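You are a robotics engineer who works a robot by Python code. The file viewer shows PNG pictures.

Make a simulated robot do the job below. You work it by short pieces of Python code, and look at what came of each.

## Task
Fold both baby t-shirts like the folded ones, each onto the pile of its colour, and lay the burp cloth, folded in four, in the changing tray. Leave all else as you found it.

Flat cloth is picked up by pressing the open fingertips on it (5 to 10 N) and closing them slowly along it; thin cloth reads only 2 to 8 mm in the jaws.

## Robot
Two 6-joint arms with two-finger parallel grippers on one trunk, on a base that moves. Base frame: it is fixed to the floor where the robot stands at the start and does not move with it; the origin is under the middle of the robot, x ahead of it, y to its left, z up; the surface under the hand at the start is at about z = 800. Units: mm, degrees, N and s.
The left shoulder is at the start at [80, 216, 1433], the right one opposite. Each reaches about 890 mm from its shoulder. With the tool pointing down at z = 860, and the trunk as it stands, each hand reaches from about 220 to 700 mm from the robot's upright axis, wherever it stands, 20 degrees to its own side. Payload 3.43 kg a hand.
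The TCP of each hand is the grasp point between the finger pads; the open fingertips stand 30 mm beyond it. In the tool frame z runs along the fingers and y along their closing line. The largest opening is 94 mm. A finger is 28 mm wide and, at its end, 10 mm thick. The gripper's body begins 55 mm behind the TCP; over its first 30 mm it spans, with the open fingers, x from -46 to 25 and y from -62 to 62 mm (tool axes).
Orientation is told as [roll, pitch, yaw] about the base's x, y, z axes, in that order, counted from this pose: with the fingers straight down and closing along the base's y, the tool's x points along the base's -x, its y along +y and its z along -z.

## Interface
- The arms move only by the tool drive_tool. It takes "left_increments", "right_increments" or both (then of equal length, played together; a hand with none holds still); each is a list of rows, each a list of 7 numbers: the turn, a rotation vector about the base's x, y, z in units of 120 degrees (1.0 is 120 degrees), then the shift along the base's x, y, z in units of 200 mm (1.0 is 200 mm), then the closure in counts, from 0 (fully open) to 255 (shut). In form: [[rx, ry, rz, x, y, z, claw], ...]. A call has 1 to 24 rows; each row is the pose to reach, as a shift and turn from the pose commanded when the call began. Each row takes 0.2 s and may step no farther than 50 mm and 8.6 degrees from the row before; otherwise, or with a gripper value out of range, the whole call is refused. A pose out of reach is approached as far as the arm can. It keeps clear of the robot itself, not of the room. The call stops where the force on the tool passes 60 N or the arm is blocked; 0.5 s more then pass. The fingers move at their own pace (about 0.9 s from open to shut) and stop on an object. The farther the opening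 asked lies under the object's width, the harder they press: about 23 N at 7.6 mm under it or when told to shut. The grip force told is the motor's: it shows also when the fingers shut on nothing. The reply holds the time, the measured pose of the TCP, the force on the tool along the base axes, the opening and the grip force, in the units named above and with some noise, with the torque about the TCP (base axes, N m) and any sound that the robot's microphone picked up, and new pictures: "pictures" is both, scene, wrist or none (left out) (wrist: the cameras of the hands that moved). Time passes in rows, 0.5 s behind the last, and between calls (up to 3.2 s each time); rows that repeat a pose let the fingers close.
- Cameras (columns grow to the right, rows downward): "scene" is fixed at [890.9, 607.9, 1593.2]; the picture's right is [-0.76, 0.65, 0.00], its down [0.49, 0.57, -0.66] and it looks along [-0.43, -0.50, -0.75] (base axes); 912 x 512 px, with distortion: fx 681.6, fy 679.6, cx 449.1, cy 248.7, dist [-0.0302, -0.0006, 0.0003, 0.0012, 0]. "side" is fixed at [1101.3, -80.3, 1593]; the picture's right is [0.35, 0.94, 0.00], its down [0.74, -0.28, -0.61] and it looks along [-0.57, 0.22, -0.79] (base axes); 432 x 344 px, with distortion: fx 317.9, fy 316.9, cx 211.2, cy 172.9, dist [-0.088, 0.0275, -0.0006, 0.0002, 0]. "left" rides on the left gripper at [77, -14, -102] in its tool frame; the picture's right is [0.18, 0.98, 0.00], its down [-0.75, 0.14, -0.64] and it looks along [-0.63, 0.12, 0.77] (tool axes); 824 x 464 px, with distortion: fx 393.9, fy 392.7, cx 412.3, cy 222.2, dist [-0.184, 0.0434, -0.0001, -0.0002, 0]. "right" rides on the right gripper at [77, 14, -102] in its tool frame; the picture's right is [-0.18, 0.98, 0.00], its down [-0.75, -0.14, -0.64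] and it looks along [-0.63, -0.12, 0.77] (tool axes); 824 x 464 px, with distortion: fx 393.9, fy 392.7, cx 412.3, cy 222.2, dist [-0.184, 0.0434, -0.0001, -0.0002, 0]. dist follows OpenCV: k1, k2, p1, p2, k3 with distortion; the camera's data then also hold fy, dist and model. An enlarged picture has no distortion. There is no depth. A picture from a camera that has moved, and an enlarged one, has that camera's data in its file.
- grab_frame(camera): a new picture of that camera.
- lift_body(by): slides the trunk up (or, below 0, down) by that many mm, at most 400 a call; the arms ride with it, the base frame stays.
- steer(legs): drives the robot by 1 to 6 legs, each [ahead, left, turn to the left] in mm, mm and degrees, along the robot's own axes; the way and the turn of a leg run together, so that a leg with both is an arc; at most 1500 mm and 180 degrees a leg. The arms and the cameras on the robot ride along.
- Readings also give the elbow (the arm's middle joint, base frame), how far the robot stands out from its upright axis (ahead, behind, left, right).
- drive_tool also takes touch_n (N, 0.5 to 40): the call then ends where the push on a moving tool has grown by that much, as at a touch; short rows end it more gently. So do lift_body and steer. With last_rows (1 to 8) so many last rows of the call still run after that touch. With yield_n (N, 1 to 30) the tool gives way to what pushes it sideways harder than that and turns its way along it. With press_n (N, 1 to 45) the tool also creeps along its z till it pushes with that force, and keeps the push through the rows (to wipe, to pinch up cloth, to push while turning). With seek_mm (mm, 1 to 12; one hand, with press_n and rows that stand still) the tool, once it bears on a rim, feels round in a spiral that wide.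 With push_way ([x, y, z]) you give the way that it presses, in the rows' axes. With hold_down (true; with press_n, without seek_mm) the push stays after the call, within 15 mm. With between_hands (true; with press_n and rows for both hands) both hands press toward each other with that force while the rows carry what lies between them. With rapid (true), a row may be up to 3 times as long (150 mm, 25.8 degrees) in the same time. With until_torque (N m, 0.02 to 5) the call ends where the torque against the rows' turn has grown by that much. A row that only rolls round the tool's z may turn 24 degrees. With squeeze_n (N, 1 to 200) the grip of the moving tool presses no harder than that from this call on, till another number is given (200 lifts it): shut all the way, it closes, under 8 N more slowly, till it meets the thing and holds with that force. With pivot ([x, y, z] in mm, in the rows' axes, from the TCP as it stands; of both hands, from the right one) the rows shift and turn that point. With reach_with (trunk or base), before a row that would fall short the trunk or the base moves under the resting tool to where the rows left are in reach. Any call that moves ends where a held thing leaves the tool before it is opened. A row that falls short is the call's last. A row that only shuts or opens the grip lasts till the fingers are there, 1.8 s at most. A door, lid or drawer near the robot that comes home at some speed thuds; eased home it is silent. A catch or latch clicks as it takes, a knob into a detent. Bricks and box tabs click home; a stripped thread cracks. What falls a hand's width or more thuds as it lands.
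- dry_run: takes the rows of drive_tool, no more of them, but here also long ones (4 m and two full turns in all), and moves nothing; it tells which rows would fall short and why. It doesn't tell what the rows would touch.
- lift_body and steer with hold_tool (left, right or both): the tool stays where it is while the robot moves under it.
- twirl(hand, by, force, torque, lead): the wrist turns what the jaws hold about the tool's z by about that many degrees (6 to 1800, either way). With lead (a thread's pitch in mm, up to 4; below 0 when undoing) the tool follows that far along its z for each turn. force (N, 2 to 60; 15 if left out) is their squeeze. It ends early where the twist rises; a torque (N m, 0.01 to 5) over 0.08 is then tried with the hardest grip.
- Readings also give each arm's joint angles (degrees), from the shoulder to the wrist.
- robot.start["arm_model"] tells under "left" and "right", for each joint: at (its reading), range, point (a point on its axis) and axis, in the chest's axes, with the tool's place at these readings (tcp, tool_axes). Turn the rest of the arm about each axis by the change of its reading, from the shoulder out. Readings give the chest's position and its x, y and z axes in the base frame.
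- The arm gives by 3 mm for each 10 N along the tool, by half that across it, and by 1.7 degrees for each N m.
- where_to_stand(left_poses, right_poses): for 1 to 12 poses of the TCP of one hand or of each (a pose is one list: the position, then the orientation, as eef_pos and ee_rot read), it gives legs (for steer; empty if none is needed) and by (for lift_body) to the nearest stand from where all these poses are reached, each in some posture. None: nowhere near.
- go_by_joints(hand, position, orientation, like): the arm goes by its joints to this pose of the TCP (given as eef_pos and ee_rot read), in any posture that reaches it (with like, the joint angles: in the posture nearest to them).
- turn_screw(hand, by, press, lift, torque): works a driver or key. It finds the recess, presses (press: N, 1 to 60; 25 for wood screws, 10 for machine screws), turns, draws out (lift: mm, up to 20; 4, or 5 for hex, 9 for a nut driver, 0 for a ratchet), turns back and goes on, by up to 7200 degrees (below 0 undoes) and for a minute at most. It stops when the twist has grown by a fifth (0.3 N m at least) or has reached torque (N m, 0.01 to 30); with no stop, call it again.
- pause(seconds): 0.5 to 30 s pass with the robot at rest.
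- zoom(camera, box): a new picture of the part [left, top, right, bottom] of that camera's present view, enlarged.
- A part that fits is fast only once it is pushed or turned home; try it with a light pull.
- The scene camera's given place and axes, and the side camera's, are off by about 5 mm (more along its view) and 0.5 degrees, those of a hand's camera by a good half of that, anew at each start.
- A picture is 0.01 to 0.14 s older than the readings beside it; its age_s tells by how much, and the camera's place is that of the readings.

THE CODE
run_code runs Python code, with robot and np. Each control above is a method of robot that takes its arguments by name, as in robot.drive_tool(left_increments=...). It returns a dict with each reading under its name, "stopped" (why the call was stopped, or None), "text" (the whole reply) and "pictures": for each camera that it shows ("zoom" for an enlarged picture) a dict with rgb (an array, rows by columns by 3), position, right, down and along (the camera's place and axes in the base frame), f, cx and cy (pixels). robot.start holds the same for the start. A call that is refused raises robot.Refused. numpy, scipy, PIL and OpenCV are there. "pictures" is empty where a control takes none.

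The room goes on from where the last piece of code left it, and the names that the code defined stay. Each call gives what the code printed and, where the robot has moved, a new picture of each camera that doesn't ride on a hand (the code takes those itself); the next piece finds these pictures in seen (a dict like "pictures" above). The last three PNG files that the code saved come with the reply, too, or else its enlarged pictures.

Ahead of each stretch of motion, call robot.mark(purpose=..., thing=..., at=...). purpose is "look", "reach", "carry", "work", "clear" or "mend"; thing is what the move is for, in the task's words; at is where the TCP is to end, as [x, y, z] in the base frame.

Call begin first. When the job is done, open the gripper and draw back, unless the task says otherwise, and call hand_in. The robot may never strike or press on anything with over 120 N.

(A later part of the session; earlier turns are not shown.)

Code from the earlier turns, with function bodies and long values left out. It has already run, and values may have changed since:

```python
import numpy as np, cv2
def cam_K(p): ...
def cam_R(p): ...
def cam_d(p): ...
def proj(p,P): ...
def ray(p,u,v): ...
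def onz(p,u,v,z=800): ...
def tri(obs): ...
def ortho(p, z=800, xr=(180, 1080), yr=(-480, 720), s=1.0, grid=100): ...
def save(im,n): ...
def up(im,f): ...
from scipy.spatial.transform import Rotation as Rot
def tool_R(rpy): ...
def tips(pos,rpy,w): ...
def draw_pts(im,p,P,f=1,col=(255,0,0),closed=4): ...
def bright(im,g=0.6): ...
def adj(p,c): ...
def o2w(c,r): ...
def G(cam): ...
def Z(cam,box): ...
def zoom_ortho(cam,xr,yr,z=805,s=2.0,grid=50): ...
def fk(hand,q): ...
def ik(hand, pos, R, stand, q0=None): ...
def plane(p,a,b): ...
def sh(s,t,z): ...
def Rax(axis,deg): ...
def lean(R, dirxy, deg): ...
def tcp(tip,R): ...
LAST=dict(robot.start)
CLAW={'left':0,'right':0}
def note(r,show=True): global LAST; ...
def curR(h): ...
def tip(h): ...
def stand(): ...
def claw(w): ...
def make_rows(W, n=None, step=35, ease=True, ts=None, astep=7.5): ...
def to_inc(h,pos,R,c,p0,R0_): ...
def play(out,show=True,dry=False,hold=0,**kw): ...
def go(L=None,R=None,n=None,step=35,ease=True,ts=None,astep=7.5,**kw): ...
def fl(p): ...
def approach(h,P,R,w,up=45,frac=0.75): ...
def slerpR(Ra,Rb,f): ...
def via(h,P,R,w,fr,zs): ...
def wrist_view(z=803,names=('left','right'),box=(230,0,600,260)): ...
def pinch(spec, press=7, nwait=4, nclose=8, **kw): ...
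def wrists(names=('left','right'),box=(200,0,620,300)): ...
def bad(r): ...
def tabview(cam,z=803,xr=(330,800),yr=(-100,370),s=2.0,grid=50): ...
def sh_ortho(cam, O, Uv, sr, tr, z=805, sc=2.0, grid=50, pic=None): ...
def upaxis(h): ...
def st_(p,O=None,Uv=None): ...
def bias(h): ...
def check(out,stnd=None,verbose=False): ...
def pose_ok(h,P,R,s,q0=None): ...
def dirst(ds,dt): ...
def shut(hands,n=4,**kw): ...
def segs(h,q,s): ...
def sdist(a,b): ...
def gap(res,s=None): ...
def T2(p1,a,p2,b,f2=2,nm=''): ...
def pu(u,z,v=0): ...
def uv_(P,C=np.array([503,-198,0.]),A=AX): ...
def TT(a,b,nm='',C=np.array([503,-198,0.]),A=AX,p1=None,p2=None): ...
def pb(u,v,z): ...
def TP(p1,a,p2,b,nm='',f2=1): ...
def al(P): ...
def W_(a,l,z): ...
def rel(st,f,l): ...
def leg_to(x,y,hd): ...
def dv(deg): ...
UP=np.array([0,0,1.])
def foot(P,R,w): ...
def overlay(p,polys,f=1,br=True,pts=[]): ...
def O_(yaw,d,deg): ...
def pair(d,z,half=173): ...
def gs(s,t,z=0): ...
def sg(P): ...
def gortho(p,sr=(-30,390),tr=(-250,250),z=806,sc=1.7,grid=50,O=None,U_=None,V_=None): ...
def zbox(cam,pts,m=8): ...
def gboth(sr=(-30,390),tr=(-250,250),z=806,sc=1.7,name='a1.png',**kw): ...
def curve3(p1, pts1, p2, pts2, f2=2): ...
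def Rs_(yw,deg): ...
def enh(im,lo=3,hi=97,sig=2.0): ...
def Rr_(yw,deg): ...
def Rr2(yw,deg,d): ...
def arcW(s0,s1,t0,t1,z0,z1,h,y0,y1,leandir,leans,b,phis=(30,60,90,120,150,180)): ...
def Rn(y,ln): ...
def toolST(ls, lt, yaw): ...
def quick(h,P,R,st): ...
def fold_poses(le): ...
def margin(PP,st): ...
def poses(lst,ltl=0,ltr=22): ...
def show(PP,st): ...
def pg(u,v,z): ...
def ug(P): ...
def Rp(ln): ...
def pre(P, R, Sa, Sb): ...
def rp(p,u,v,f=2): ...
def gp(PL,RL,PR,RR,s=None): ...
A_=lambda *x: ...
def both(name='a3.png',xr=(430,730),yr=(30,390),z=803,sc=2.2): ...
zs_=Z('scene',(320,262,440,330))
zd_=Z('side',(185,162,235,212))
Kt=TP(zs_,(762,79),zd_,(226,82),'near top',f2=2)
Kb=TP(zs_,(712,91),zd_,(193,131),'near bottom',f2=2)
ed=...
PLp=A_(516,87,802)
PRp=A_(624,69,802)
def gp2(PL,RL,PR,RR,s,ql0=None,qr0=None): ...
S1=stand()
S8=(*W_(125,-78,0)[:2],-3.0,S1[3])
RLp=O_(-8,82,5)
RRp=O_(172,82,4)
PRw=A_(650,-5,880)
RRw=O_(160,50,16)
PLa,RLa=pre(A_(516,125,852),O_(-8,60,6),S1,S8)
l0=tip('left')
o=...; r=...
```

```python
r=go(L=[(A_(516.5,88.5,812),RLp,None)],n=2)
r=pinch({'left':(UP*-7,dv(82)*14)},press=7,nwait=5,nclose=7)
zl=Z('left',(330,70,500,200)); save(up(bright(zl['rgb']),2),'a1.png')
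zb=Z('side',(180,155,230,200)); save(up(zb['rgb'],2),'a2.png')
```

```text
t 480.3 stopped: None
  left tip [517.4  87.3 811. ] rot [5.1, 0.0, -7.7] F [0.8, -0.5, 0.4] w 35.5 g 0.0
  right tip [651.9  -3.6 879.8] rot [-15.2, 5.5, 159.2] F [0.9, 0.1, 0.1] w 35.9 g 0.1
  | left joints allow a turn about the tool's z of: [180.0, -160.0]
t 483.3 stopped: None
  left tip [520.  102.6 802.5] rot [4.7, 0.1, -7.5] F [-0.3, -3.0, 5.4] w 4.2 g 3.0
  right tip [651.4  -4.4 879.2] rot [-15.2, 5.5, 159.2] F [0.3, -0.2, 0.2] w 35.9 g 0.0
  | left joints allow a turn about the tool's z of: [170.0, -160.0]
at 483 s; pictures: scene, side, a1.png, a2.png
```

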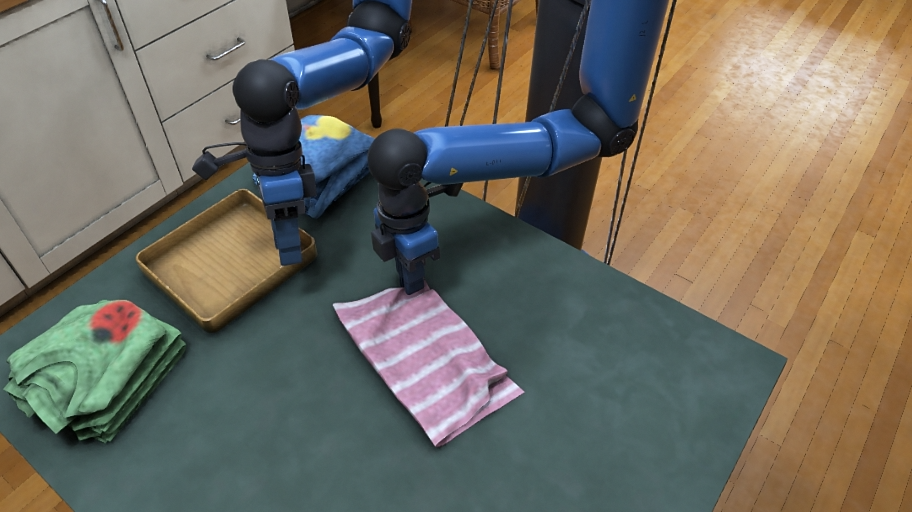

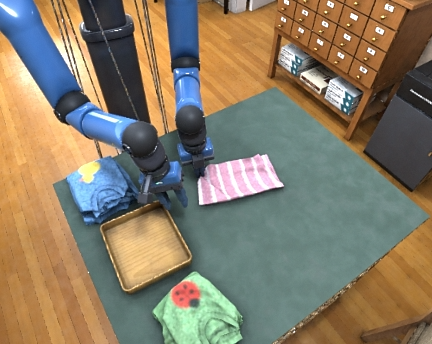

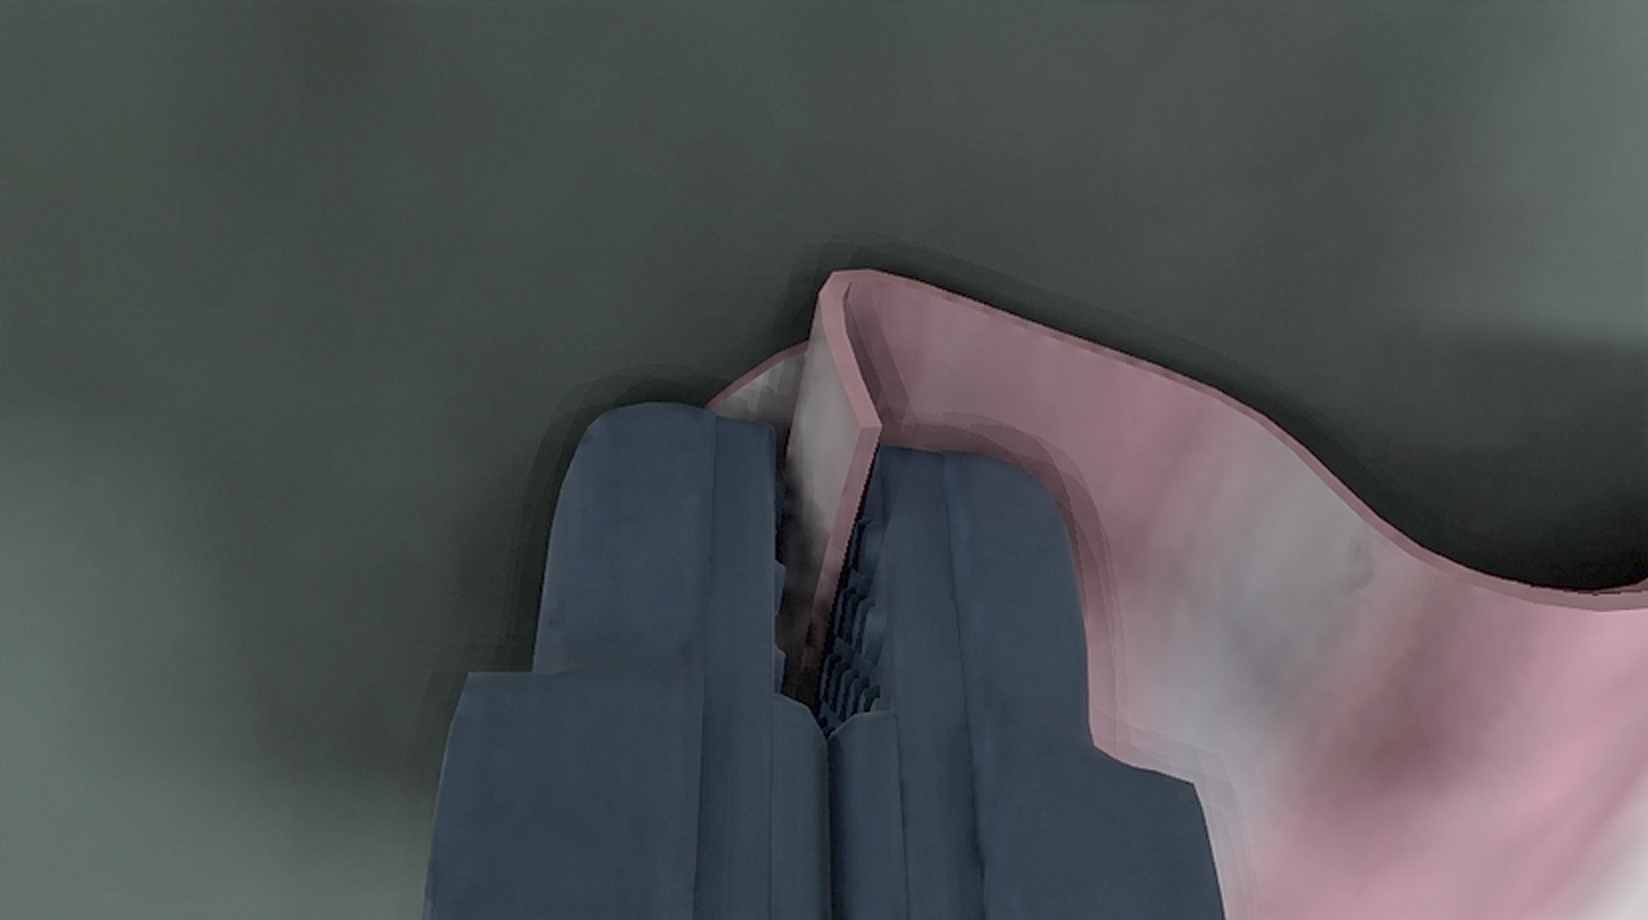

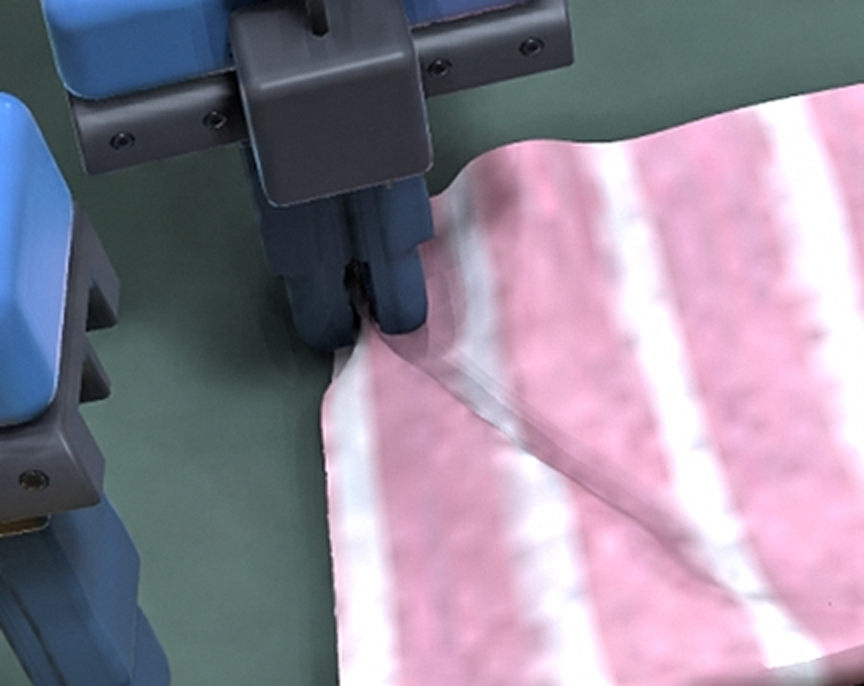

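```python
b=bias('left'); print(b)
r=go(L=[(tip('left')+b+A_(0,-4,14),None,None)],n=3)
zl=Z('left',(310,40,520,200)); save(up(bright(zl['rgb']),2),'a1.png')
zb=Z('side',(180,155,230,200)); save(up(zb['rgb'],2),'a2.png')
pr=G('right'); save(up(pr['rgb'],2),'a3.png')
```

```text
[-0.24 -2.4   3.24]
t 484.5 stopped: None
  left tip [520.1  96.7 816.7] rot [4.8, 0.2, -7.5] F [0.1, -0.8, -0.2] w 2.0 g 22.9
  right tip [651.5  -2.9 878.3] rot [-15.2, 5.5, 159.2] F [-0.3, 1.0, 0.2] w 35.9 g 0.2
  | left joints allow a turn about the tool's z of: [170.0, -160.0]
at 485 s; pictures: scene, side, a1.png, a2.png, a3.png
```

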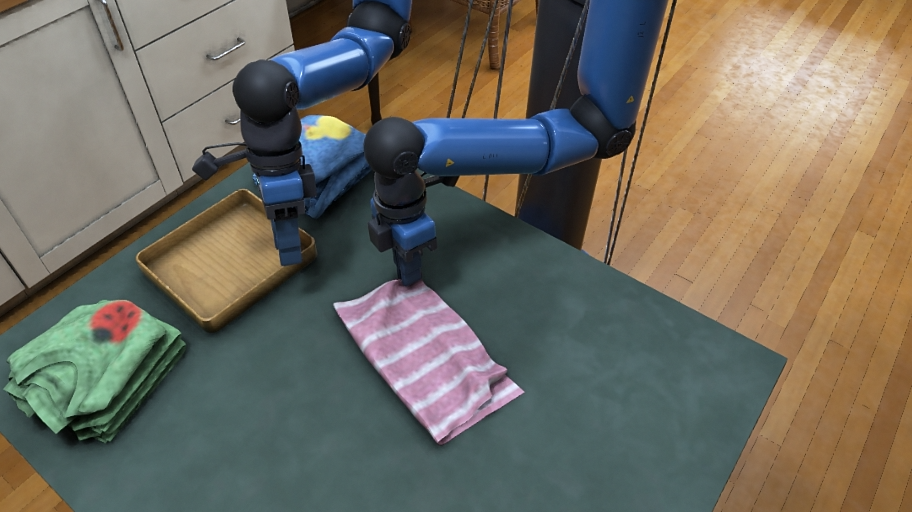

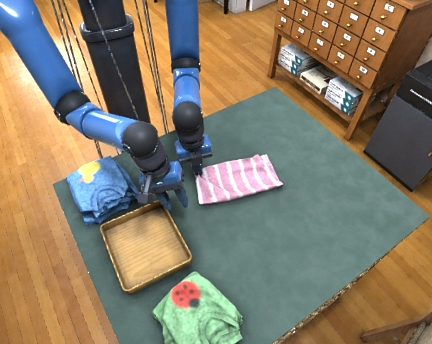

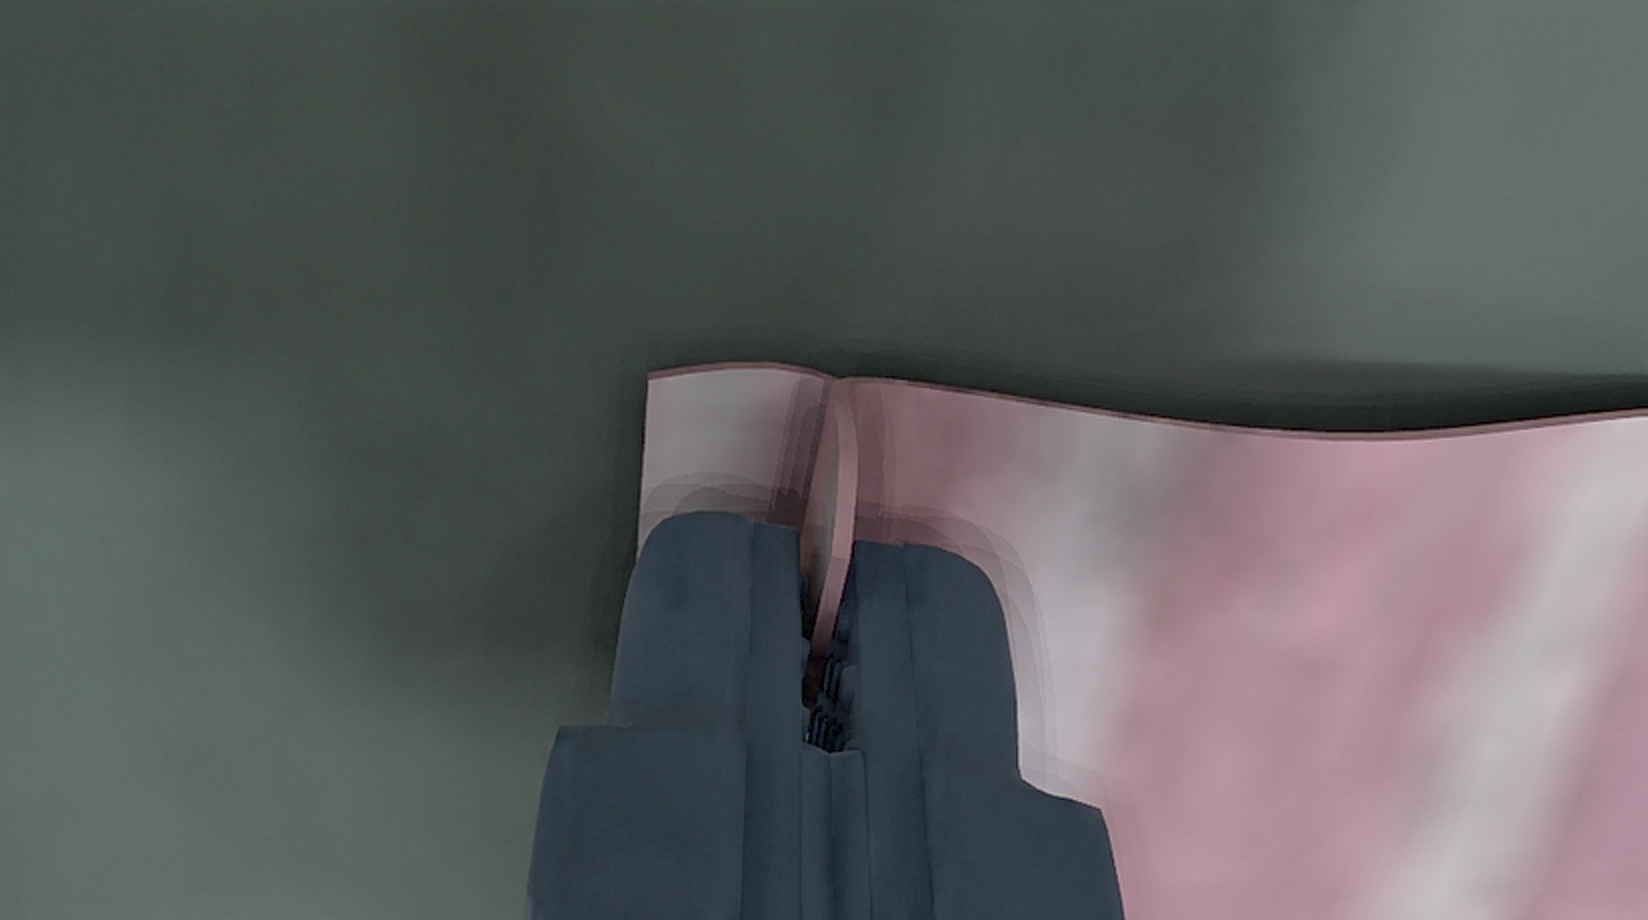

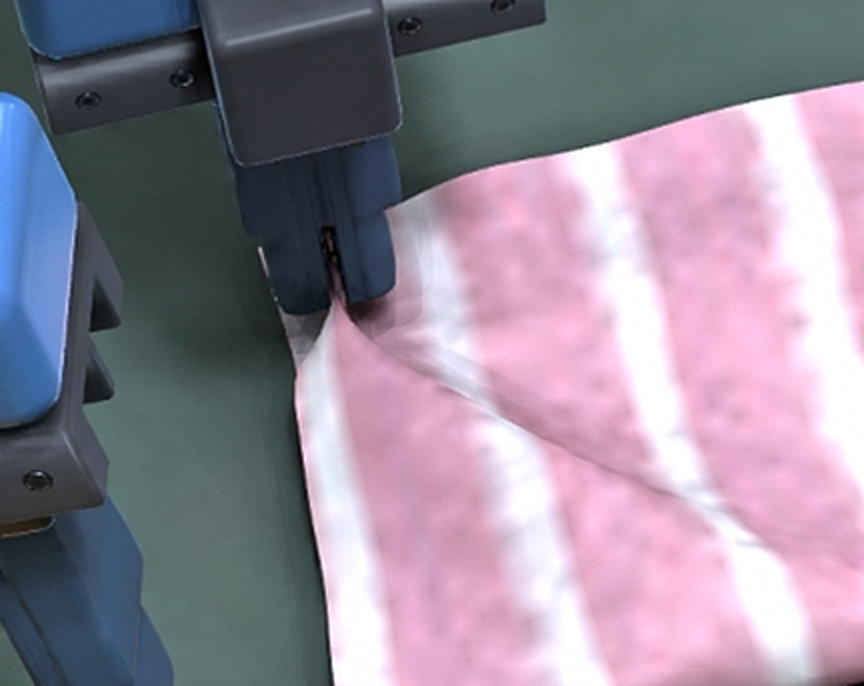

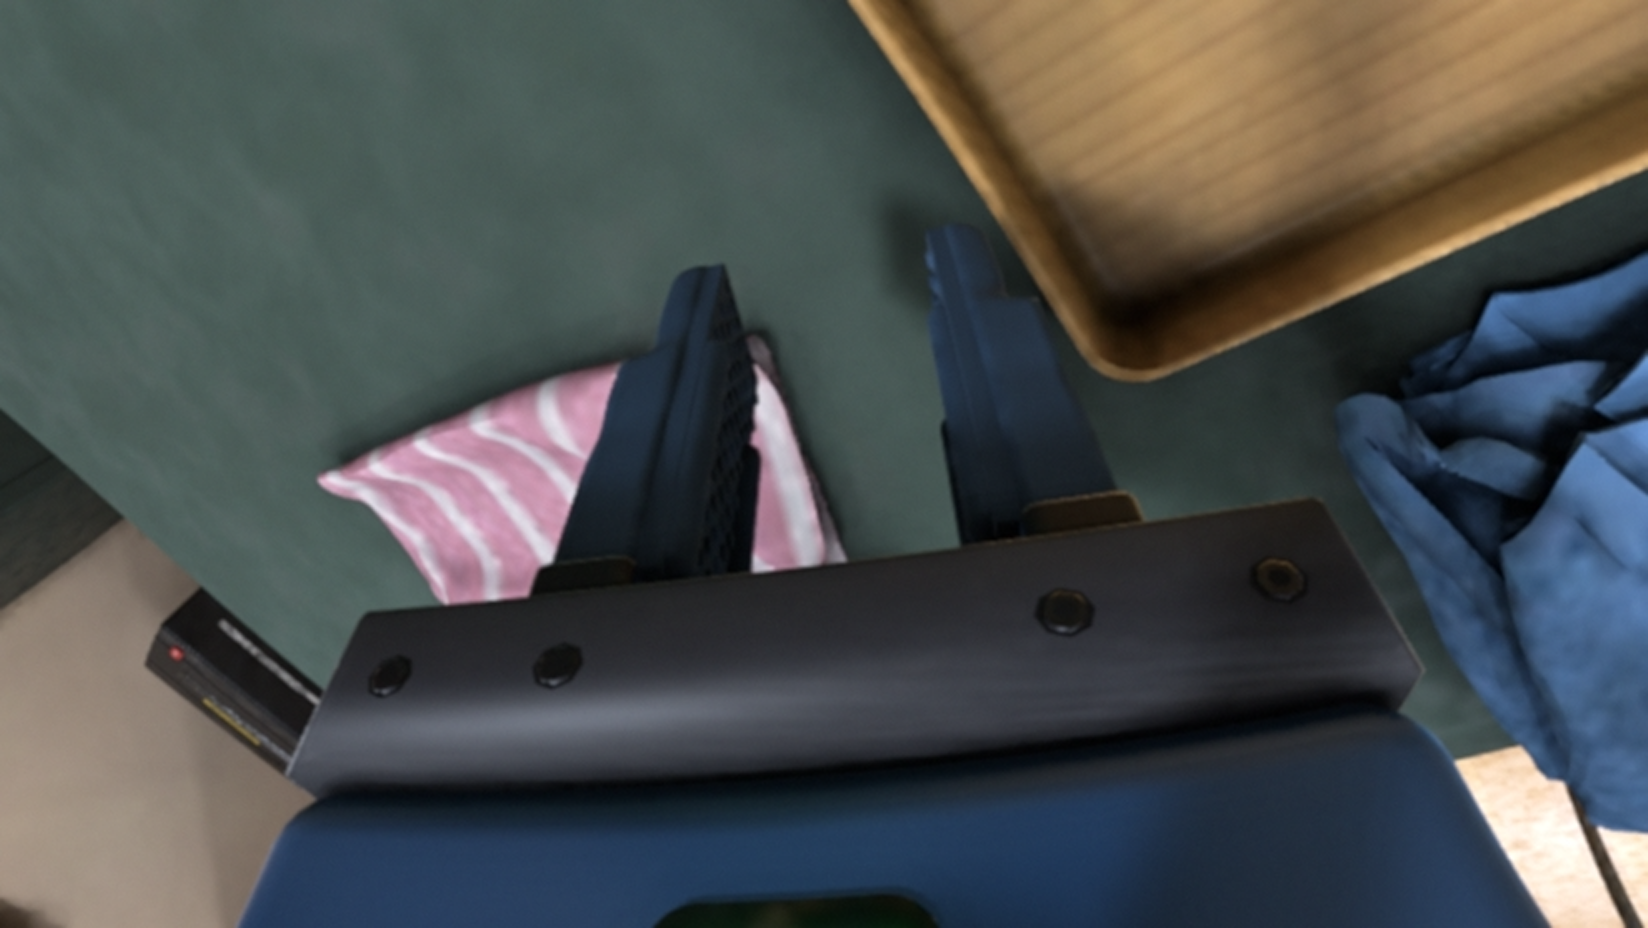

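```python
print(onz(zl,650/2,375/2,802).round(1), onz(zl,640/2,540/2,802).round(1))
RLq=O_(-8,82,1.3)
robot.mark(purpose='mend',thing='burp cloth (grip both layers)',at=[float(x) for x in tcp(A_(519,117,803),RLq)])
r=go(L=[(A_(518,101,816),RLq,24),(A_(517.5,104,811),RLq,30)],ts=[2,1.5],n=4,ease=False)
zl=Z('left',(310,40,520,200)); save(overlay(zl,foot(A_(517.5,104,803),RLq,30),f=2),'a1.png')
```

```text
[501.   86.2 802. ] [513.9  85.6 802. ]
t 485.6 stopped: None
  left tip [515.9 103.1 810.9] rot [1.3, -0.1, -8.0] F [-0.1, 0.6, -0.4] w 29.4 g 0.1
  right tip [651.3  -3.  878.3] rot [-15.2, 5.5, 159.2] F [-0.3, -0.9, 1.0] w 35.9 g 0.1
  | left joints allow a turn about the tool's z of: [170.0, -160.0]
at 486 s; pictures: scene, side, a1.png
```

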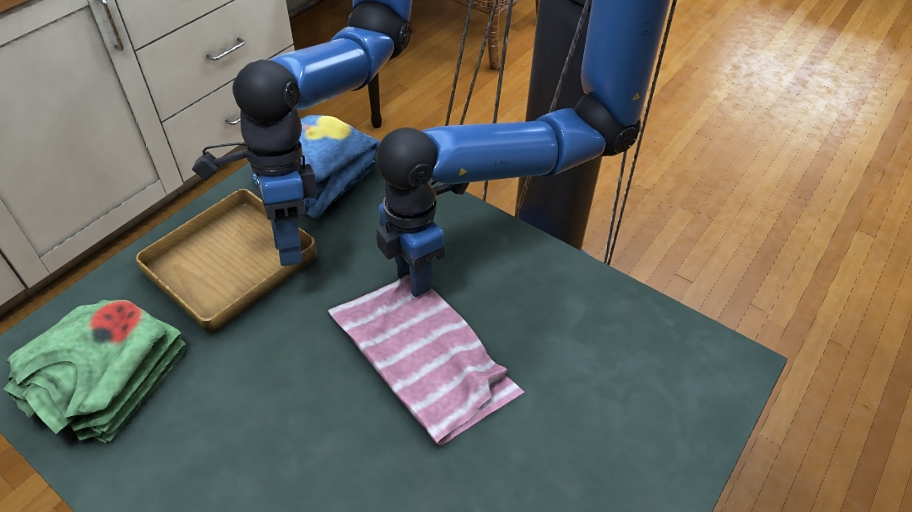

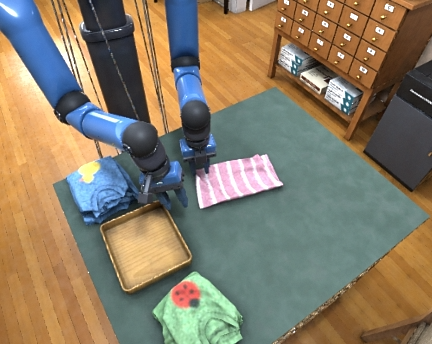

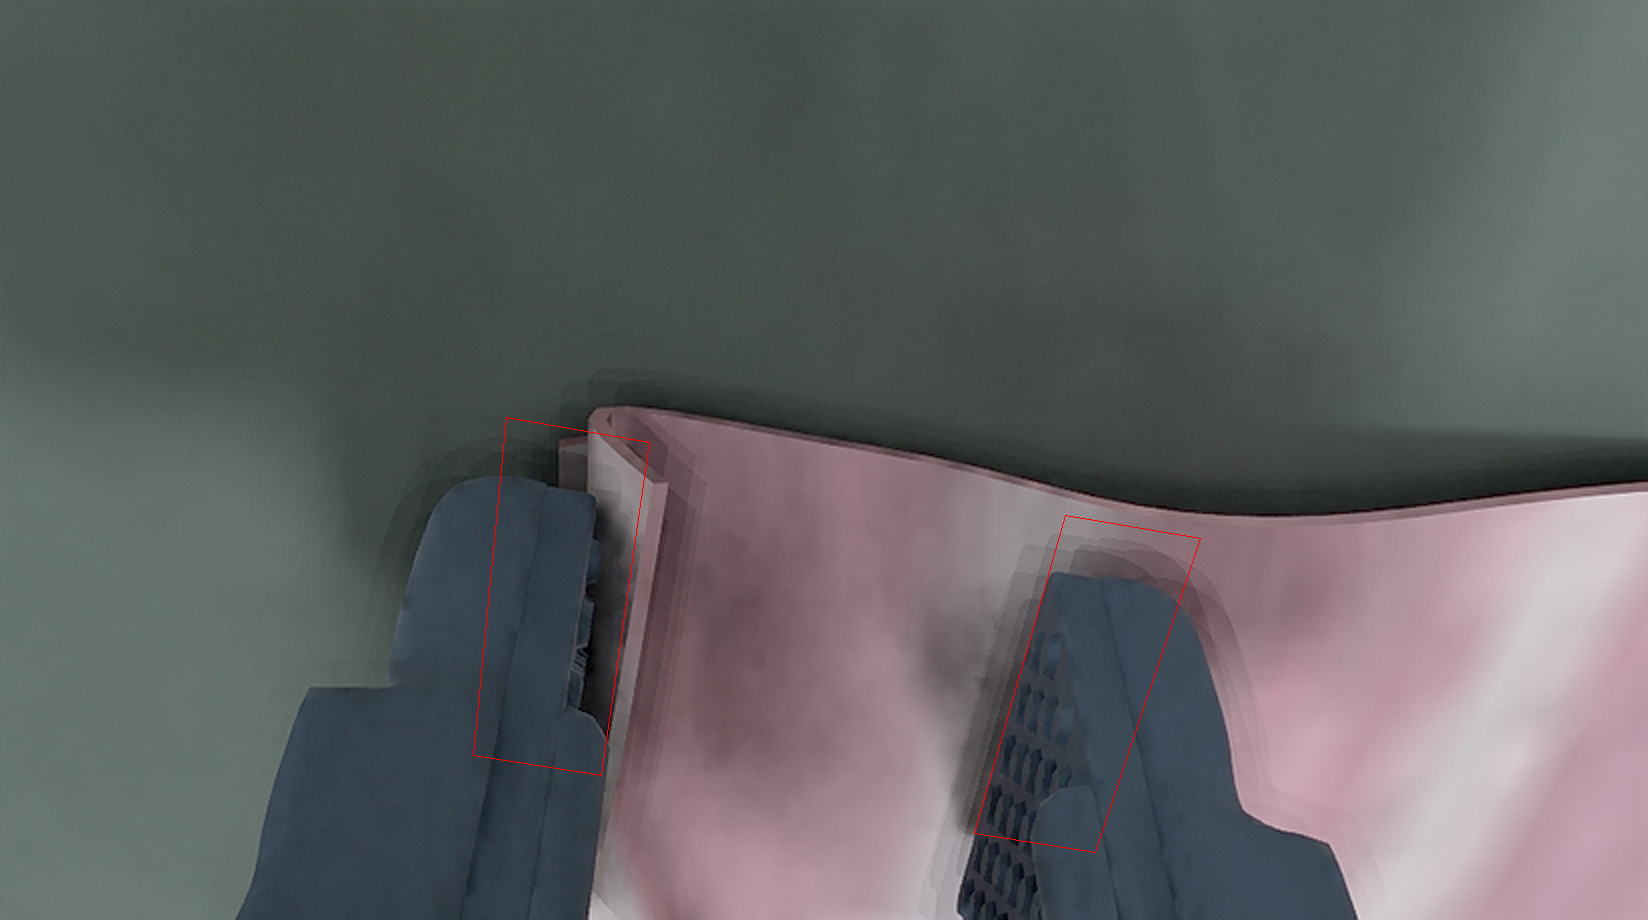

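```python
r=go(L=[(A_(518.5,110,809),RLq,None)],n=2)
r=pinch({'left':(UP*-5,dv(82)*12)},press=8,nwait=4,nclose=8)
zl=Z('left',(330,70,500,200)); save(up(bright(zl['rgb']),2),'a1.png')
zb=Z('side',(180,155,230,200)); save(up(zb['rgb'],2),'a2.png')
```

```text
t 486.3 stopped: None
  left tip [518.3 111.  809.2] rot [1.3, -0.1, -8.0] F [-0.3, -0.1, 0.1] w 29.4 g 0.0
  right tip [651.4  -3.  878.2] rot [-15.2, 5.5, 159.2] F [0.7, 0.6, 0.6] w 35.9 g 0.0
  | left joints allow a turn about the tool's z of: [170.0, -170.0]
t 489.3 stopped: None
  left tip [519.2 120.2 803.9] rot [1.3, -0.4, -8.5] F [0.2, -3.1, 6.9] w 3.7 g 5.3
  right tip [651.   -4.6 879.5] rot [-15.4, 5.5, 159.1] F [-0.3, -0.8, -0.6] w 35.9 g 0.1
  | left joints allow a turn about the tool's z of: [170.0, -170.0]
at 489 s; pictures: scene, side, a1.png, a2.png
```

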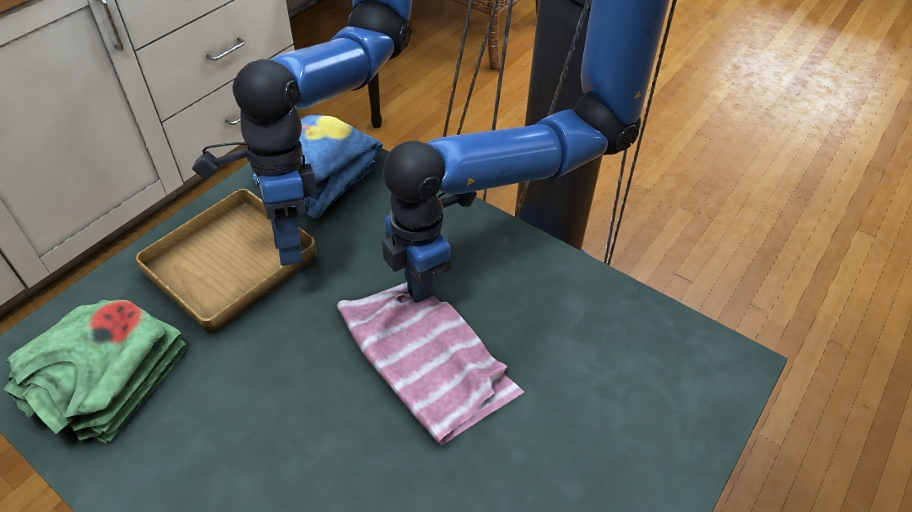

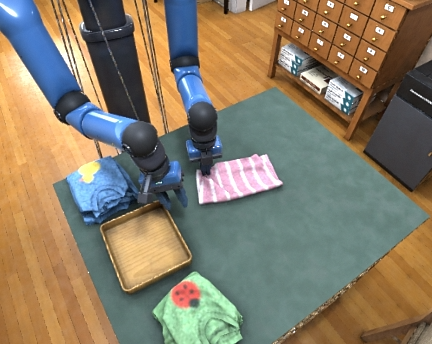

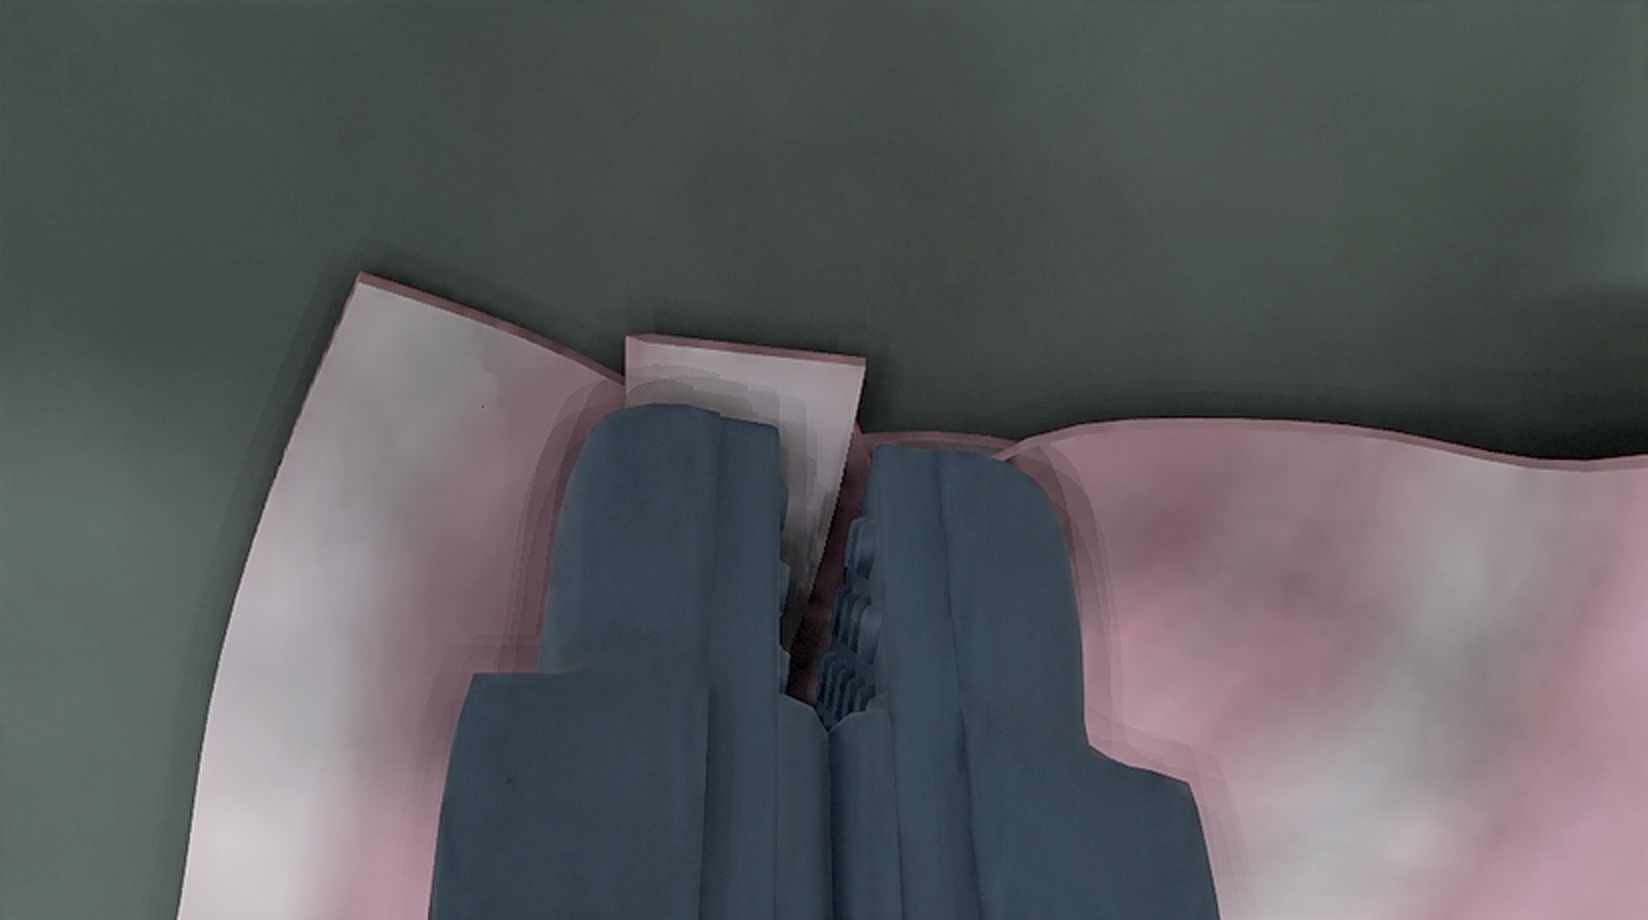

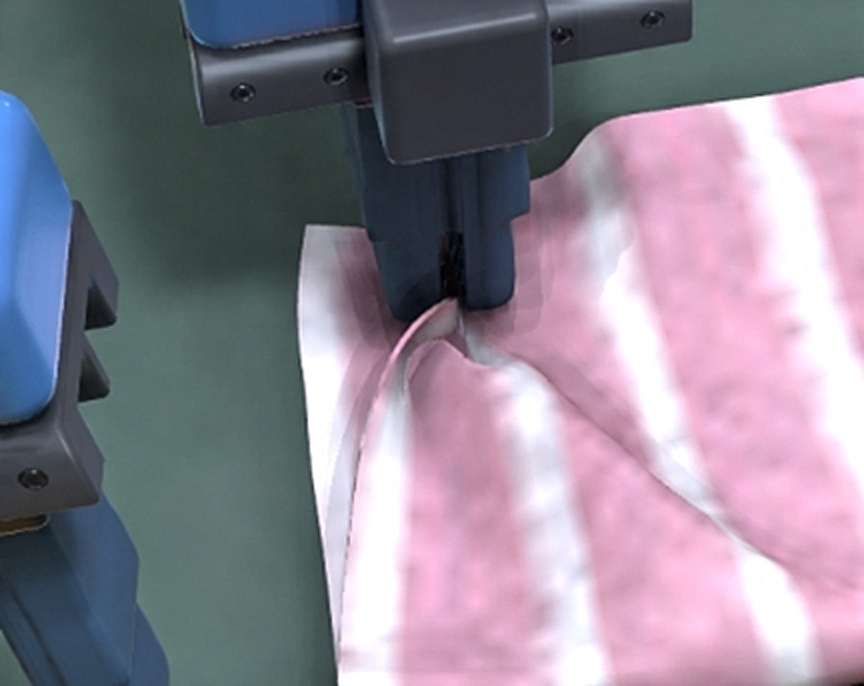

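```python
print({k:v for k,v in LAST.items() if 'torque' in k})
print('bottom corner',onz(zl,360/2,278/2,802).round(1),onz(zl,185/2,900/2,802).round(1),'crease',onz(zl,627/2,338/2,804).round(1))
b=bias('left'); t=tip('left')+b
r=go(L=[(t+A_(-1,-11,2),None,None)],n=3,ease=False)
RLq=O_(-8,82,1.8)
r=go(L=[(A_(517.5,109,815),RLq,None),(A_(517.5,111,816),RLq,30)],ts=[2,2],n=4,ease=False)
zl=Z('left',(310,40,520,200)); save(overlay(zl,foot(A_(517.5,111,802.5),RLq,30),f=2),'a1.png')
zb=Z('side',(180,155,230,200)); save(overlay(zb,foot(A_(517.5,111,802.5),RLq,30),f=2,br=False),'a2.png')
print({k:v for k,v in LAST.items() if 'torque' in k})
```

```text
{'left_ft_torque': [-0.12, 0.0, -0.02], 'right_ft_torque': [0.01, 0.0, 0.01]}
bottom corner [498.6  96.8 802. ] [539.2  83.2 802. ] crease [500.6 110.7 804. ]
t 490.2 stopped: None
  left tip [519.8 110.  806.2] rot [1.6, -0.1, -8.4] F [0.7, 0.2, -0.3] w 3.1 g 3.2
  right tip [651.4  -4.6 879.3] rot [-15.1, 5.5, 159.2] F [-0.3, 0.4, 0.3] w 35.9 g 0.0
  | left joints allow a turn about the tool's z of: [170.0, -170.0]
t 491.5 stopped: None
  left tip [516.3 110.5 815.8] rot [1.6, 0.0, -8.0] F [-0.4, 1.2, -0.4] w 30.1 g 0.1
  right tip [651.4  -4.3 879.3] rot [-15.1, 5.5, 159.2] F [0.0, 0.2, 0.1] w 35.9 g 0.0
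  | left joints allow a turn about the tool's z of: [170.0, -170.0]
{'left_ft_torque': [0.02, -0.03, 0.04], 'right_ft_torque': [0.03, -0.01, 0.0]}
at 492 s; pictures: scene, side, a1.png, a2.png
```

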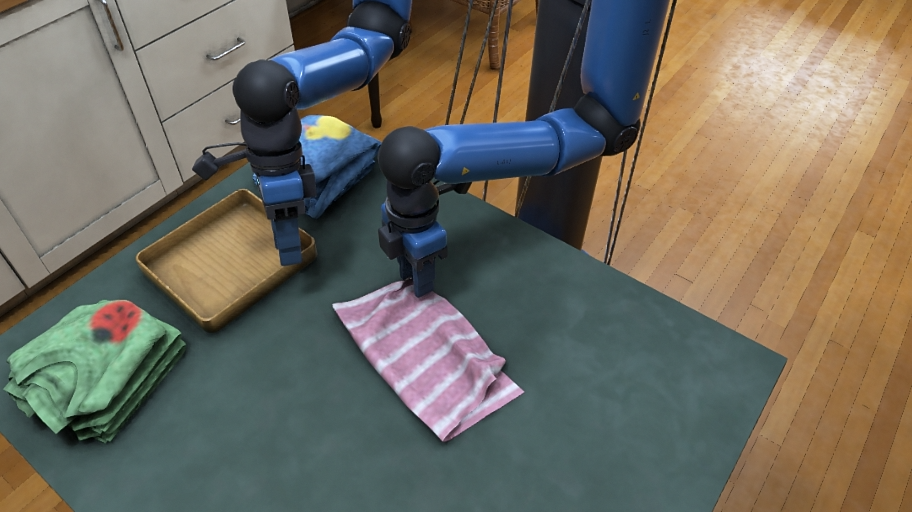

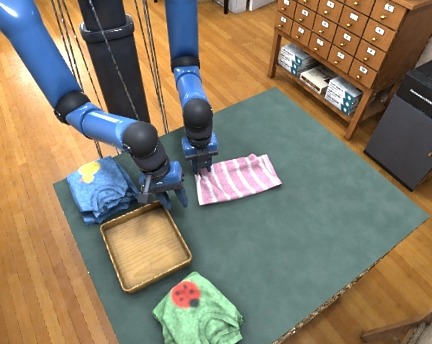

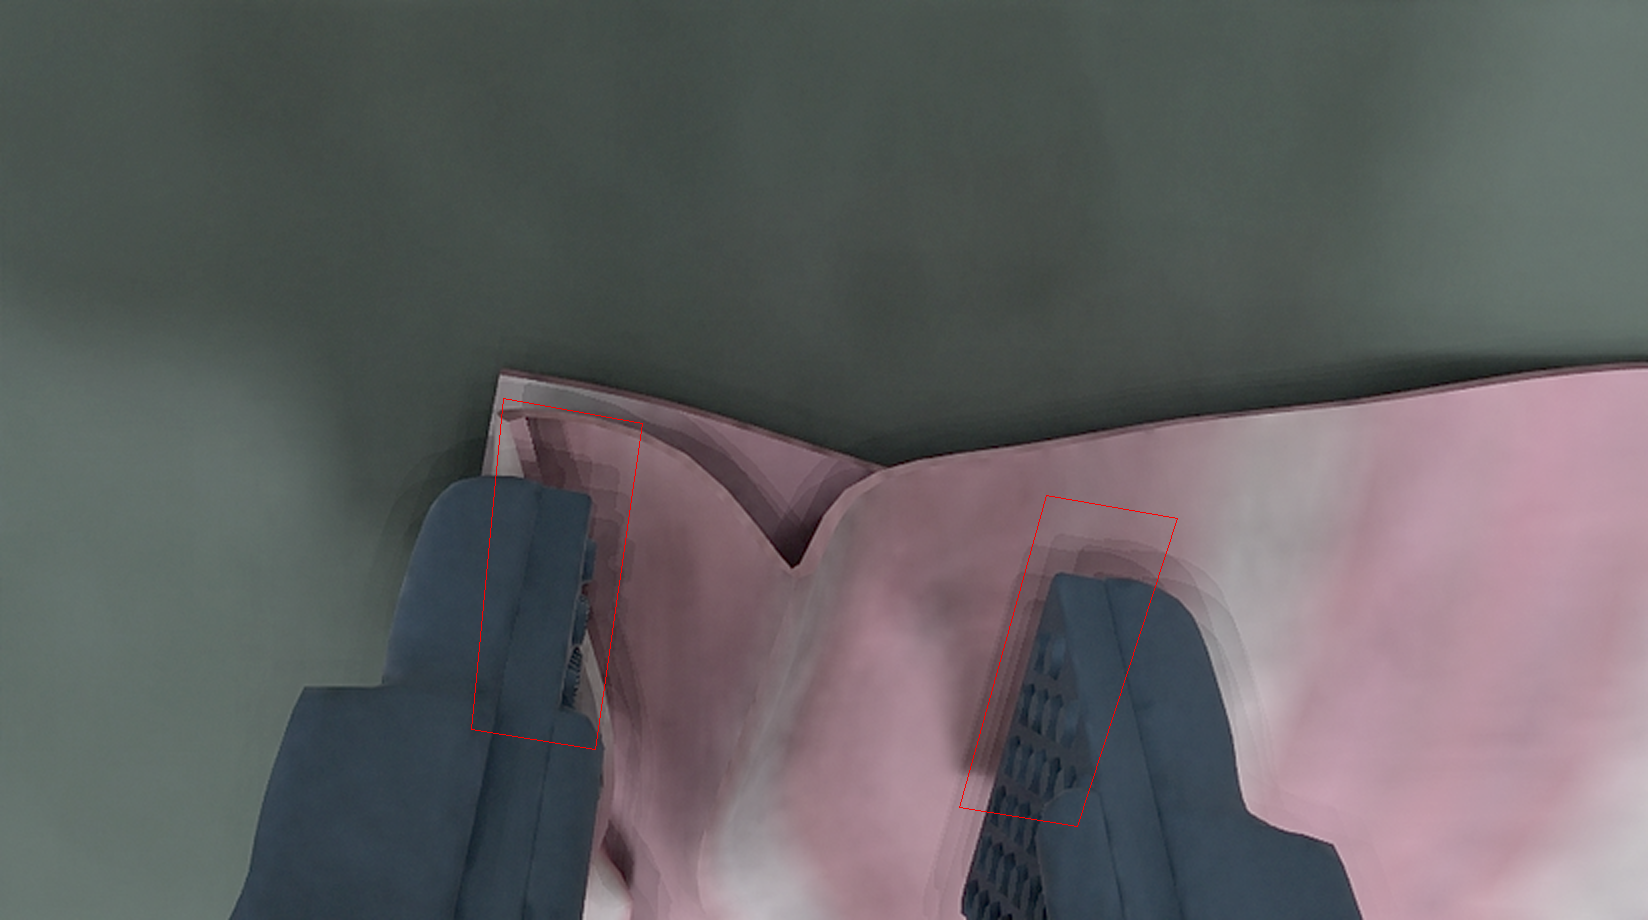

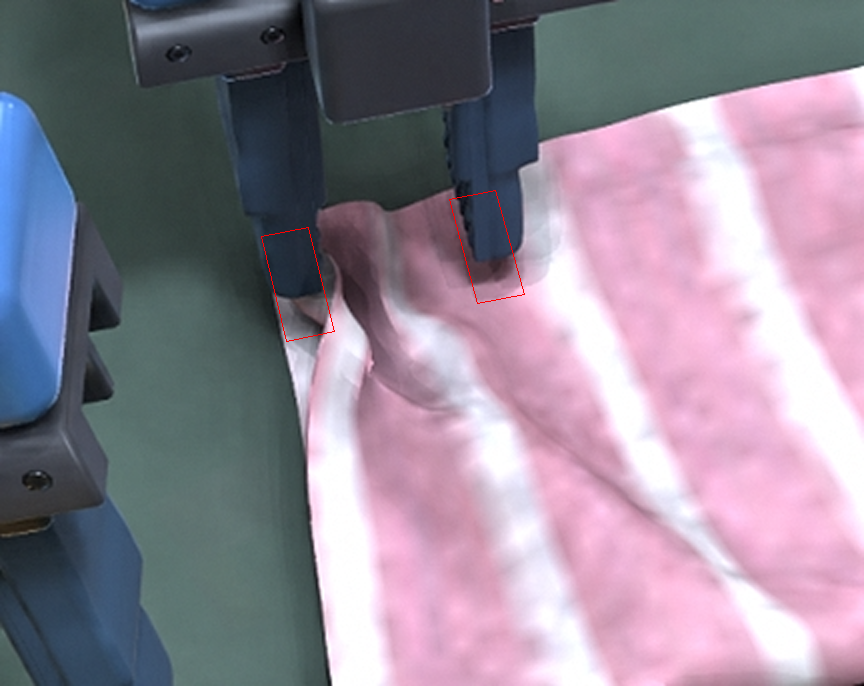

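```python
za,zb=both('a3.png',(450,700),(30,370),803,2.4)
zs_=Z('scene',(360,265,470,340)); save(zs_['rgb'],'a1.png')
zq=Z('scene',(440,335,540,430)); save(zq['rgb'],'a2.png')
```

```text
at 492 s; pictures: a3.png, a1.png, a2.png
```

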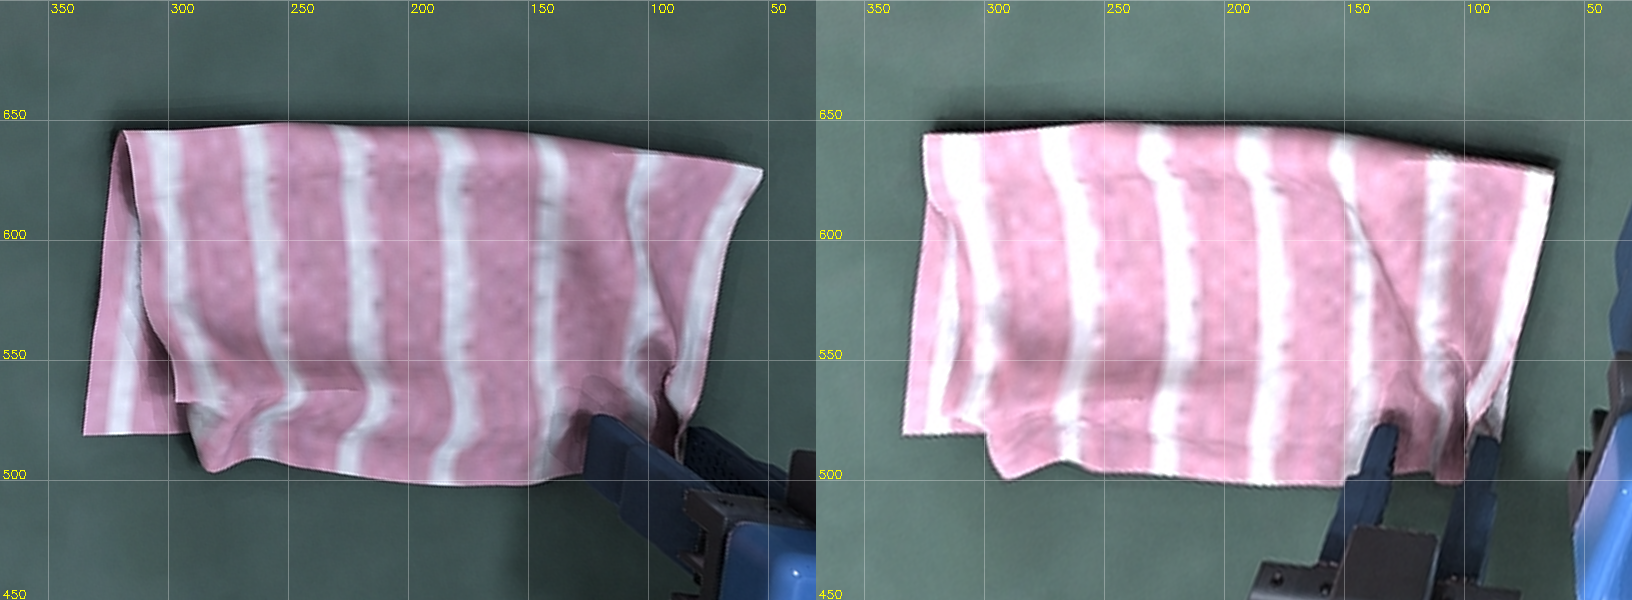

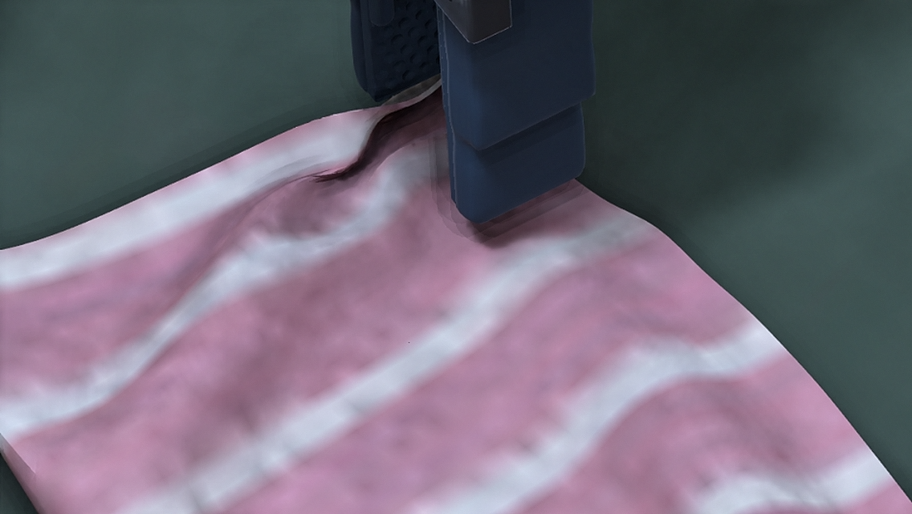

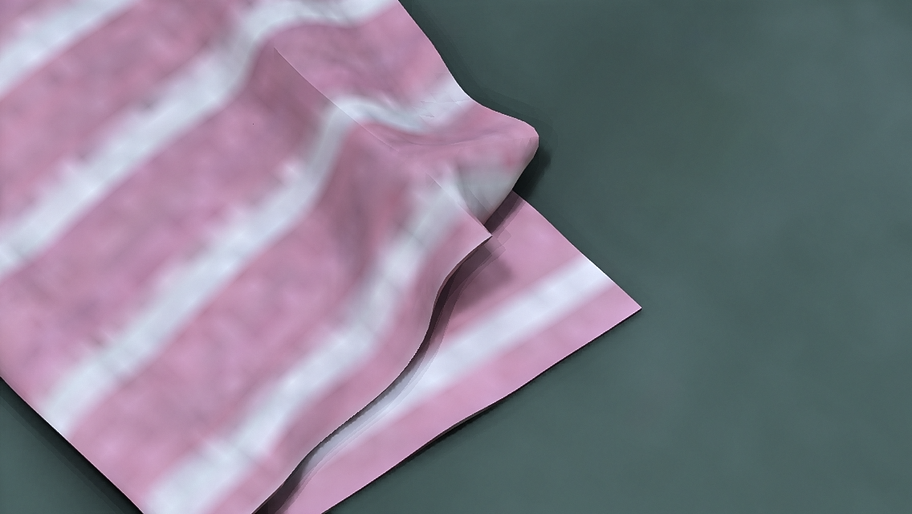

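```python
RLs=O_(-5,0,2)
robot.mark(purpose='mend',thing='burp cloth (straighten the top layer)',at=[float(x) for x in tcp(A_(560,277,803),RLs)])
o=make_rows({'left':[(A_(518,116,840),None,24),(A_(540,220,846),RLs,14),(A_(548,259,832),None,12),(A_(549,261,810),None,12)]},step=30); gap(check(o)); r=play(o)
p0=np.array(LAST['left_eef_pos'],float)
pos=[p0+UP*-3,p0+UP*-6,p0+UP*-6]+[p0+UP*-6+A_(11,15,0)*(i+1)/4 for i in range(4)]
r=play({'left':(np.array(pos),Rot.from_matrix([curR('left')]*len(pos)),np.array([CLAW['left']]*len(pos)))},press_n=2.5)
za,zb=both('a3.png',(450,700),(30,370),803,2.4)
pl=G('left'); save(up(pl['rgb'][:300],2),'a1.png')
```

```text
left err 0.0 min [  -8.   -9.    0.  111.   -2. -112.  -23.] max [  20.   -4.    0.  121.    1. -105.    2.] elbow z 988.0
arm gap [ 78  78  85  99 119 138 161 170 174]
t 494.5 stopped: None
  left tip [550.3 259.7 810.8] rot [-0.2, -1.9, -4.8] F [-0.1, 0.3, 0.4] w 12.0 g 0.1
  right tip [652.8  -4.8 879.7] rot [-15.1, 5.5, 159.2] F [0.2, 0.1, 0.6] w 35.9 g 0.1
  | left joints allow a turn about the tool's z of: [150.0, -190.0]
t 496.4 stopped: None
  left tip [560.9 274.9 803.6] rot [-0.2, -1.9, -4.8] F [-0.5, -0.8, 2.9] w 12.0 g 0.0
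  right tip [652.5  -5.  879.8] rot [-15.1, 5.6, 159.2] F [-0.6, -0.3, 1.0] w 35.9 g 0.1
  | left joints allow a turn about the tool's z of: [140.0, -190.0]
at 496 s; pictures: scene, side, a3.png, a1.png
```

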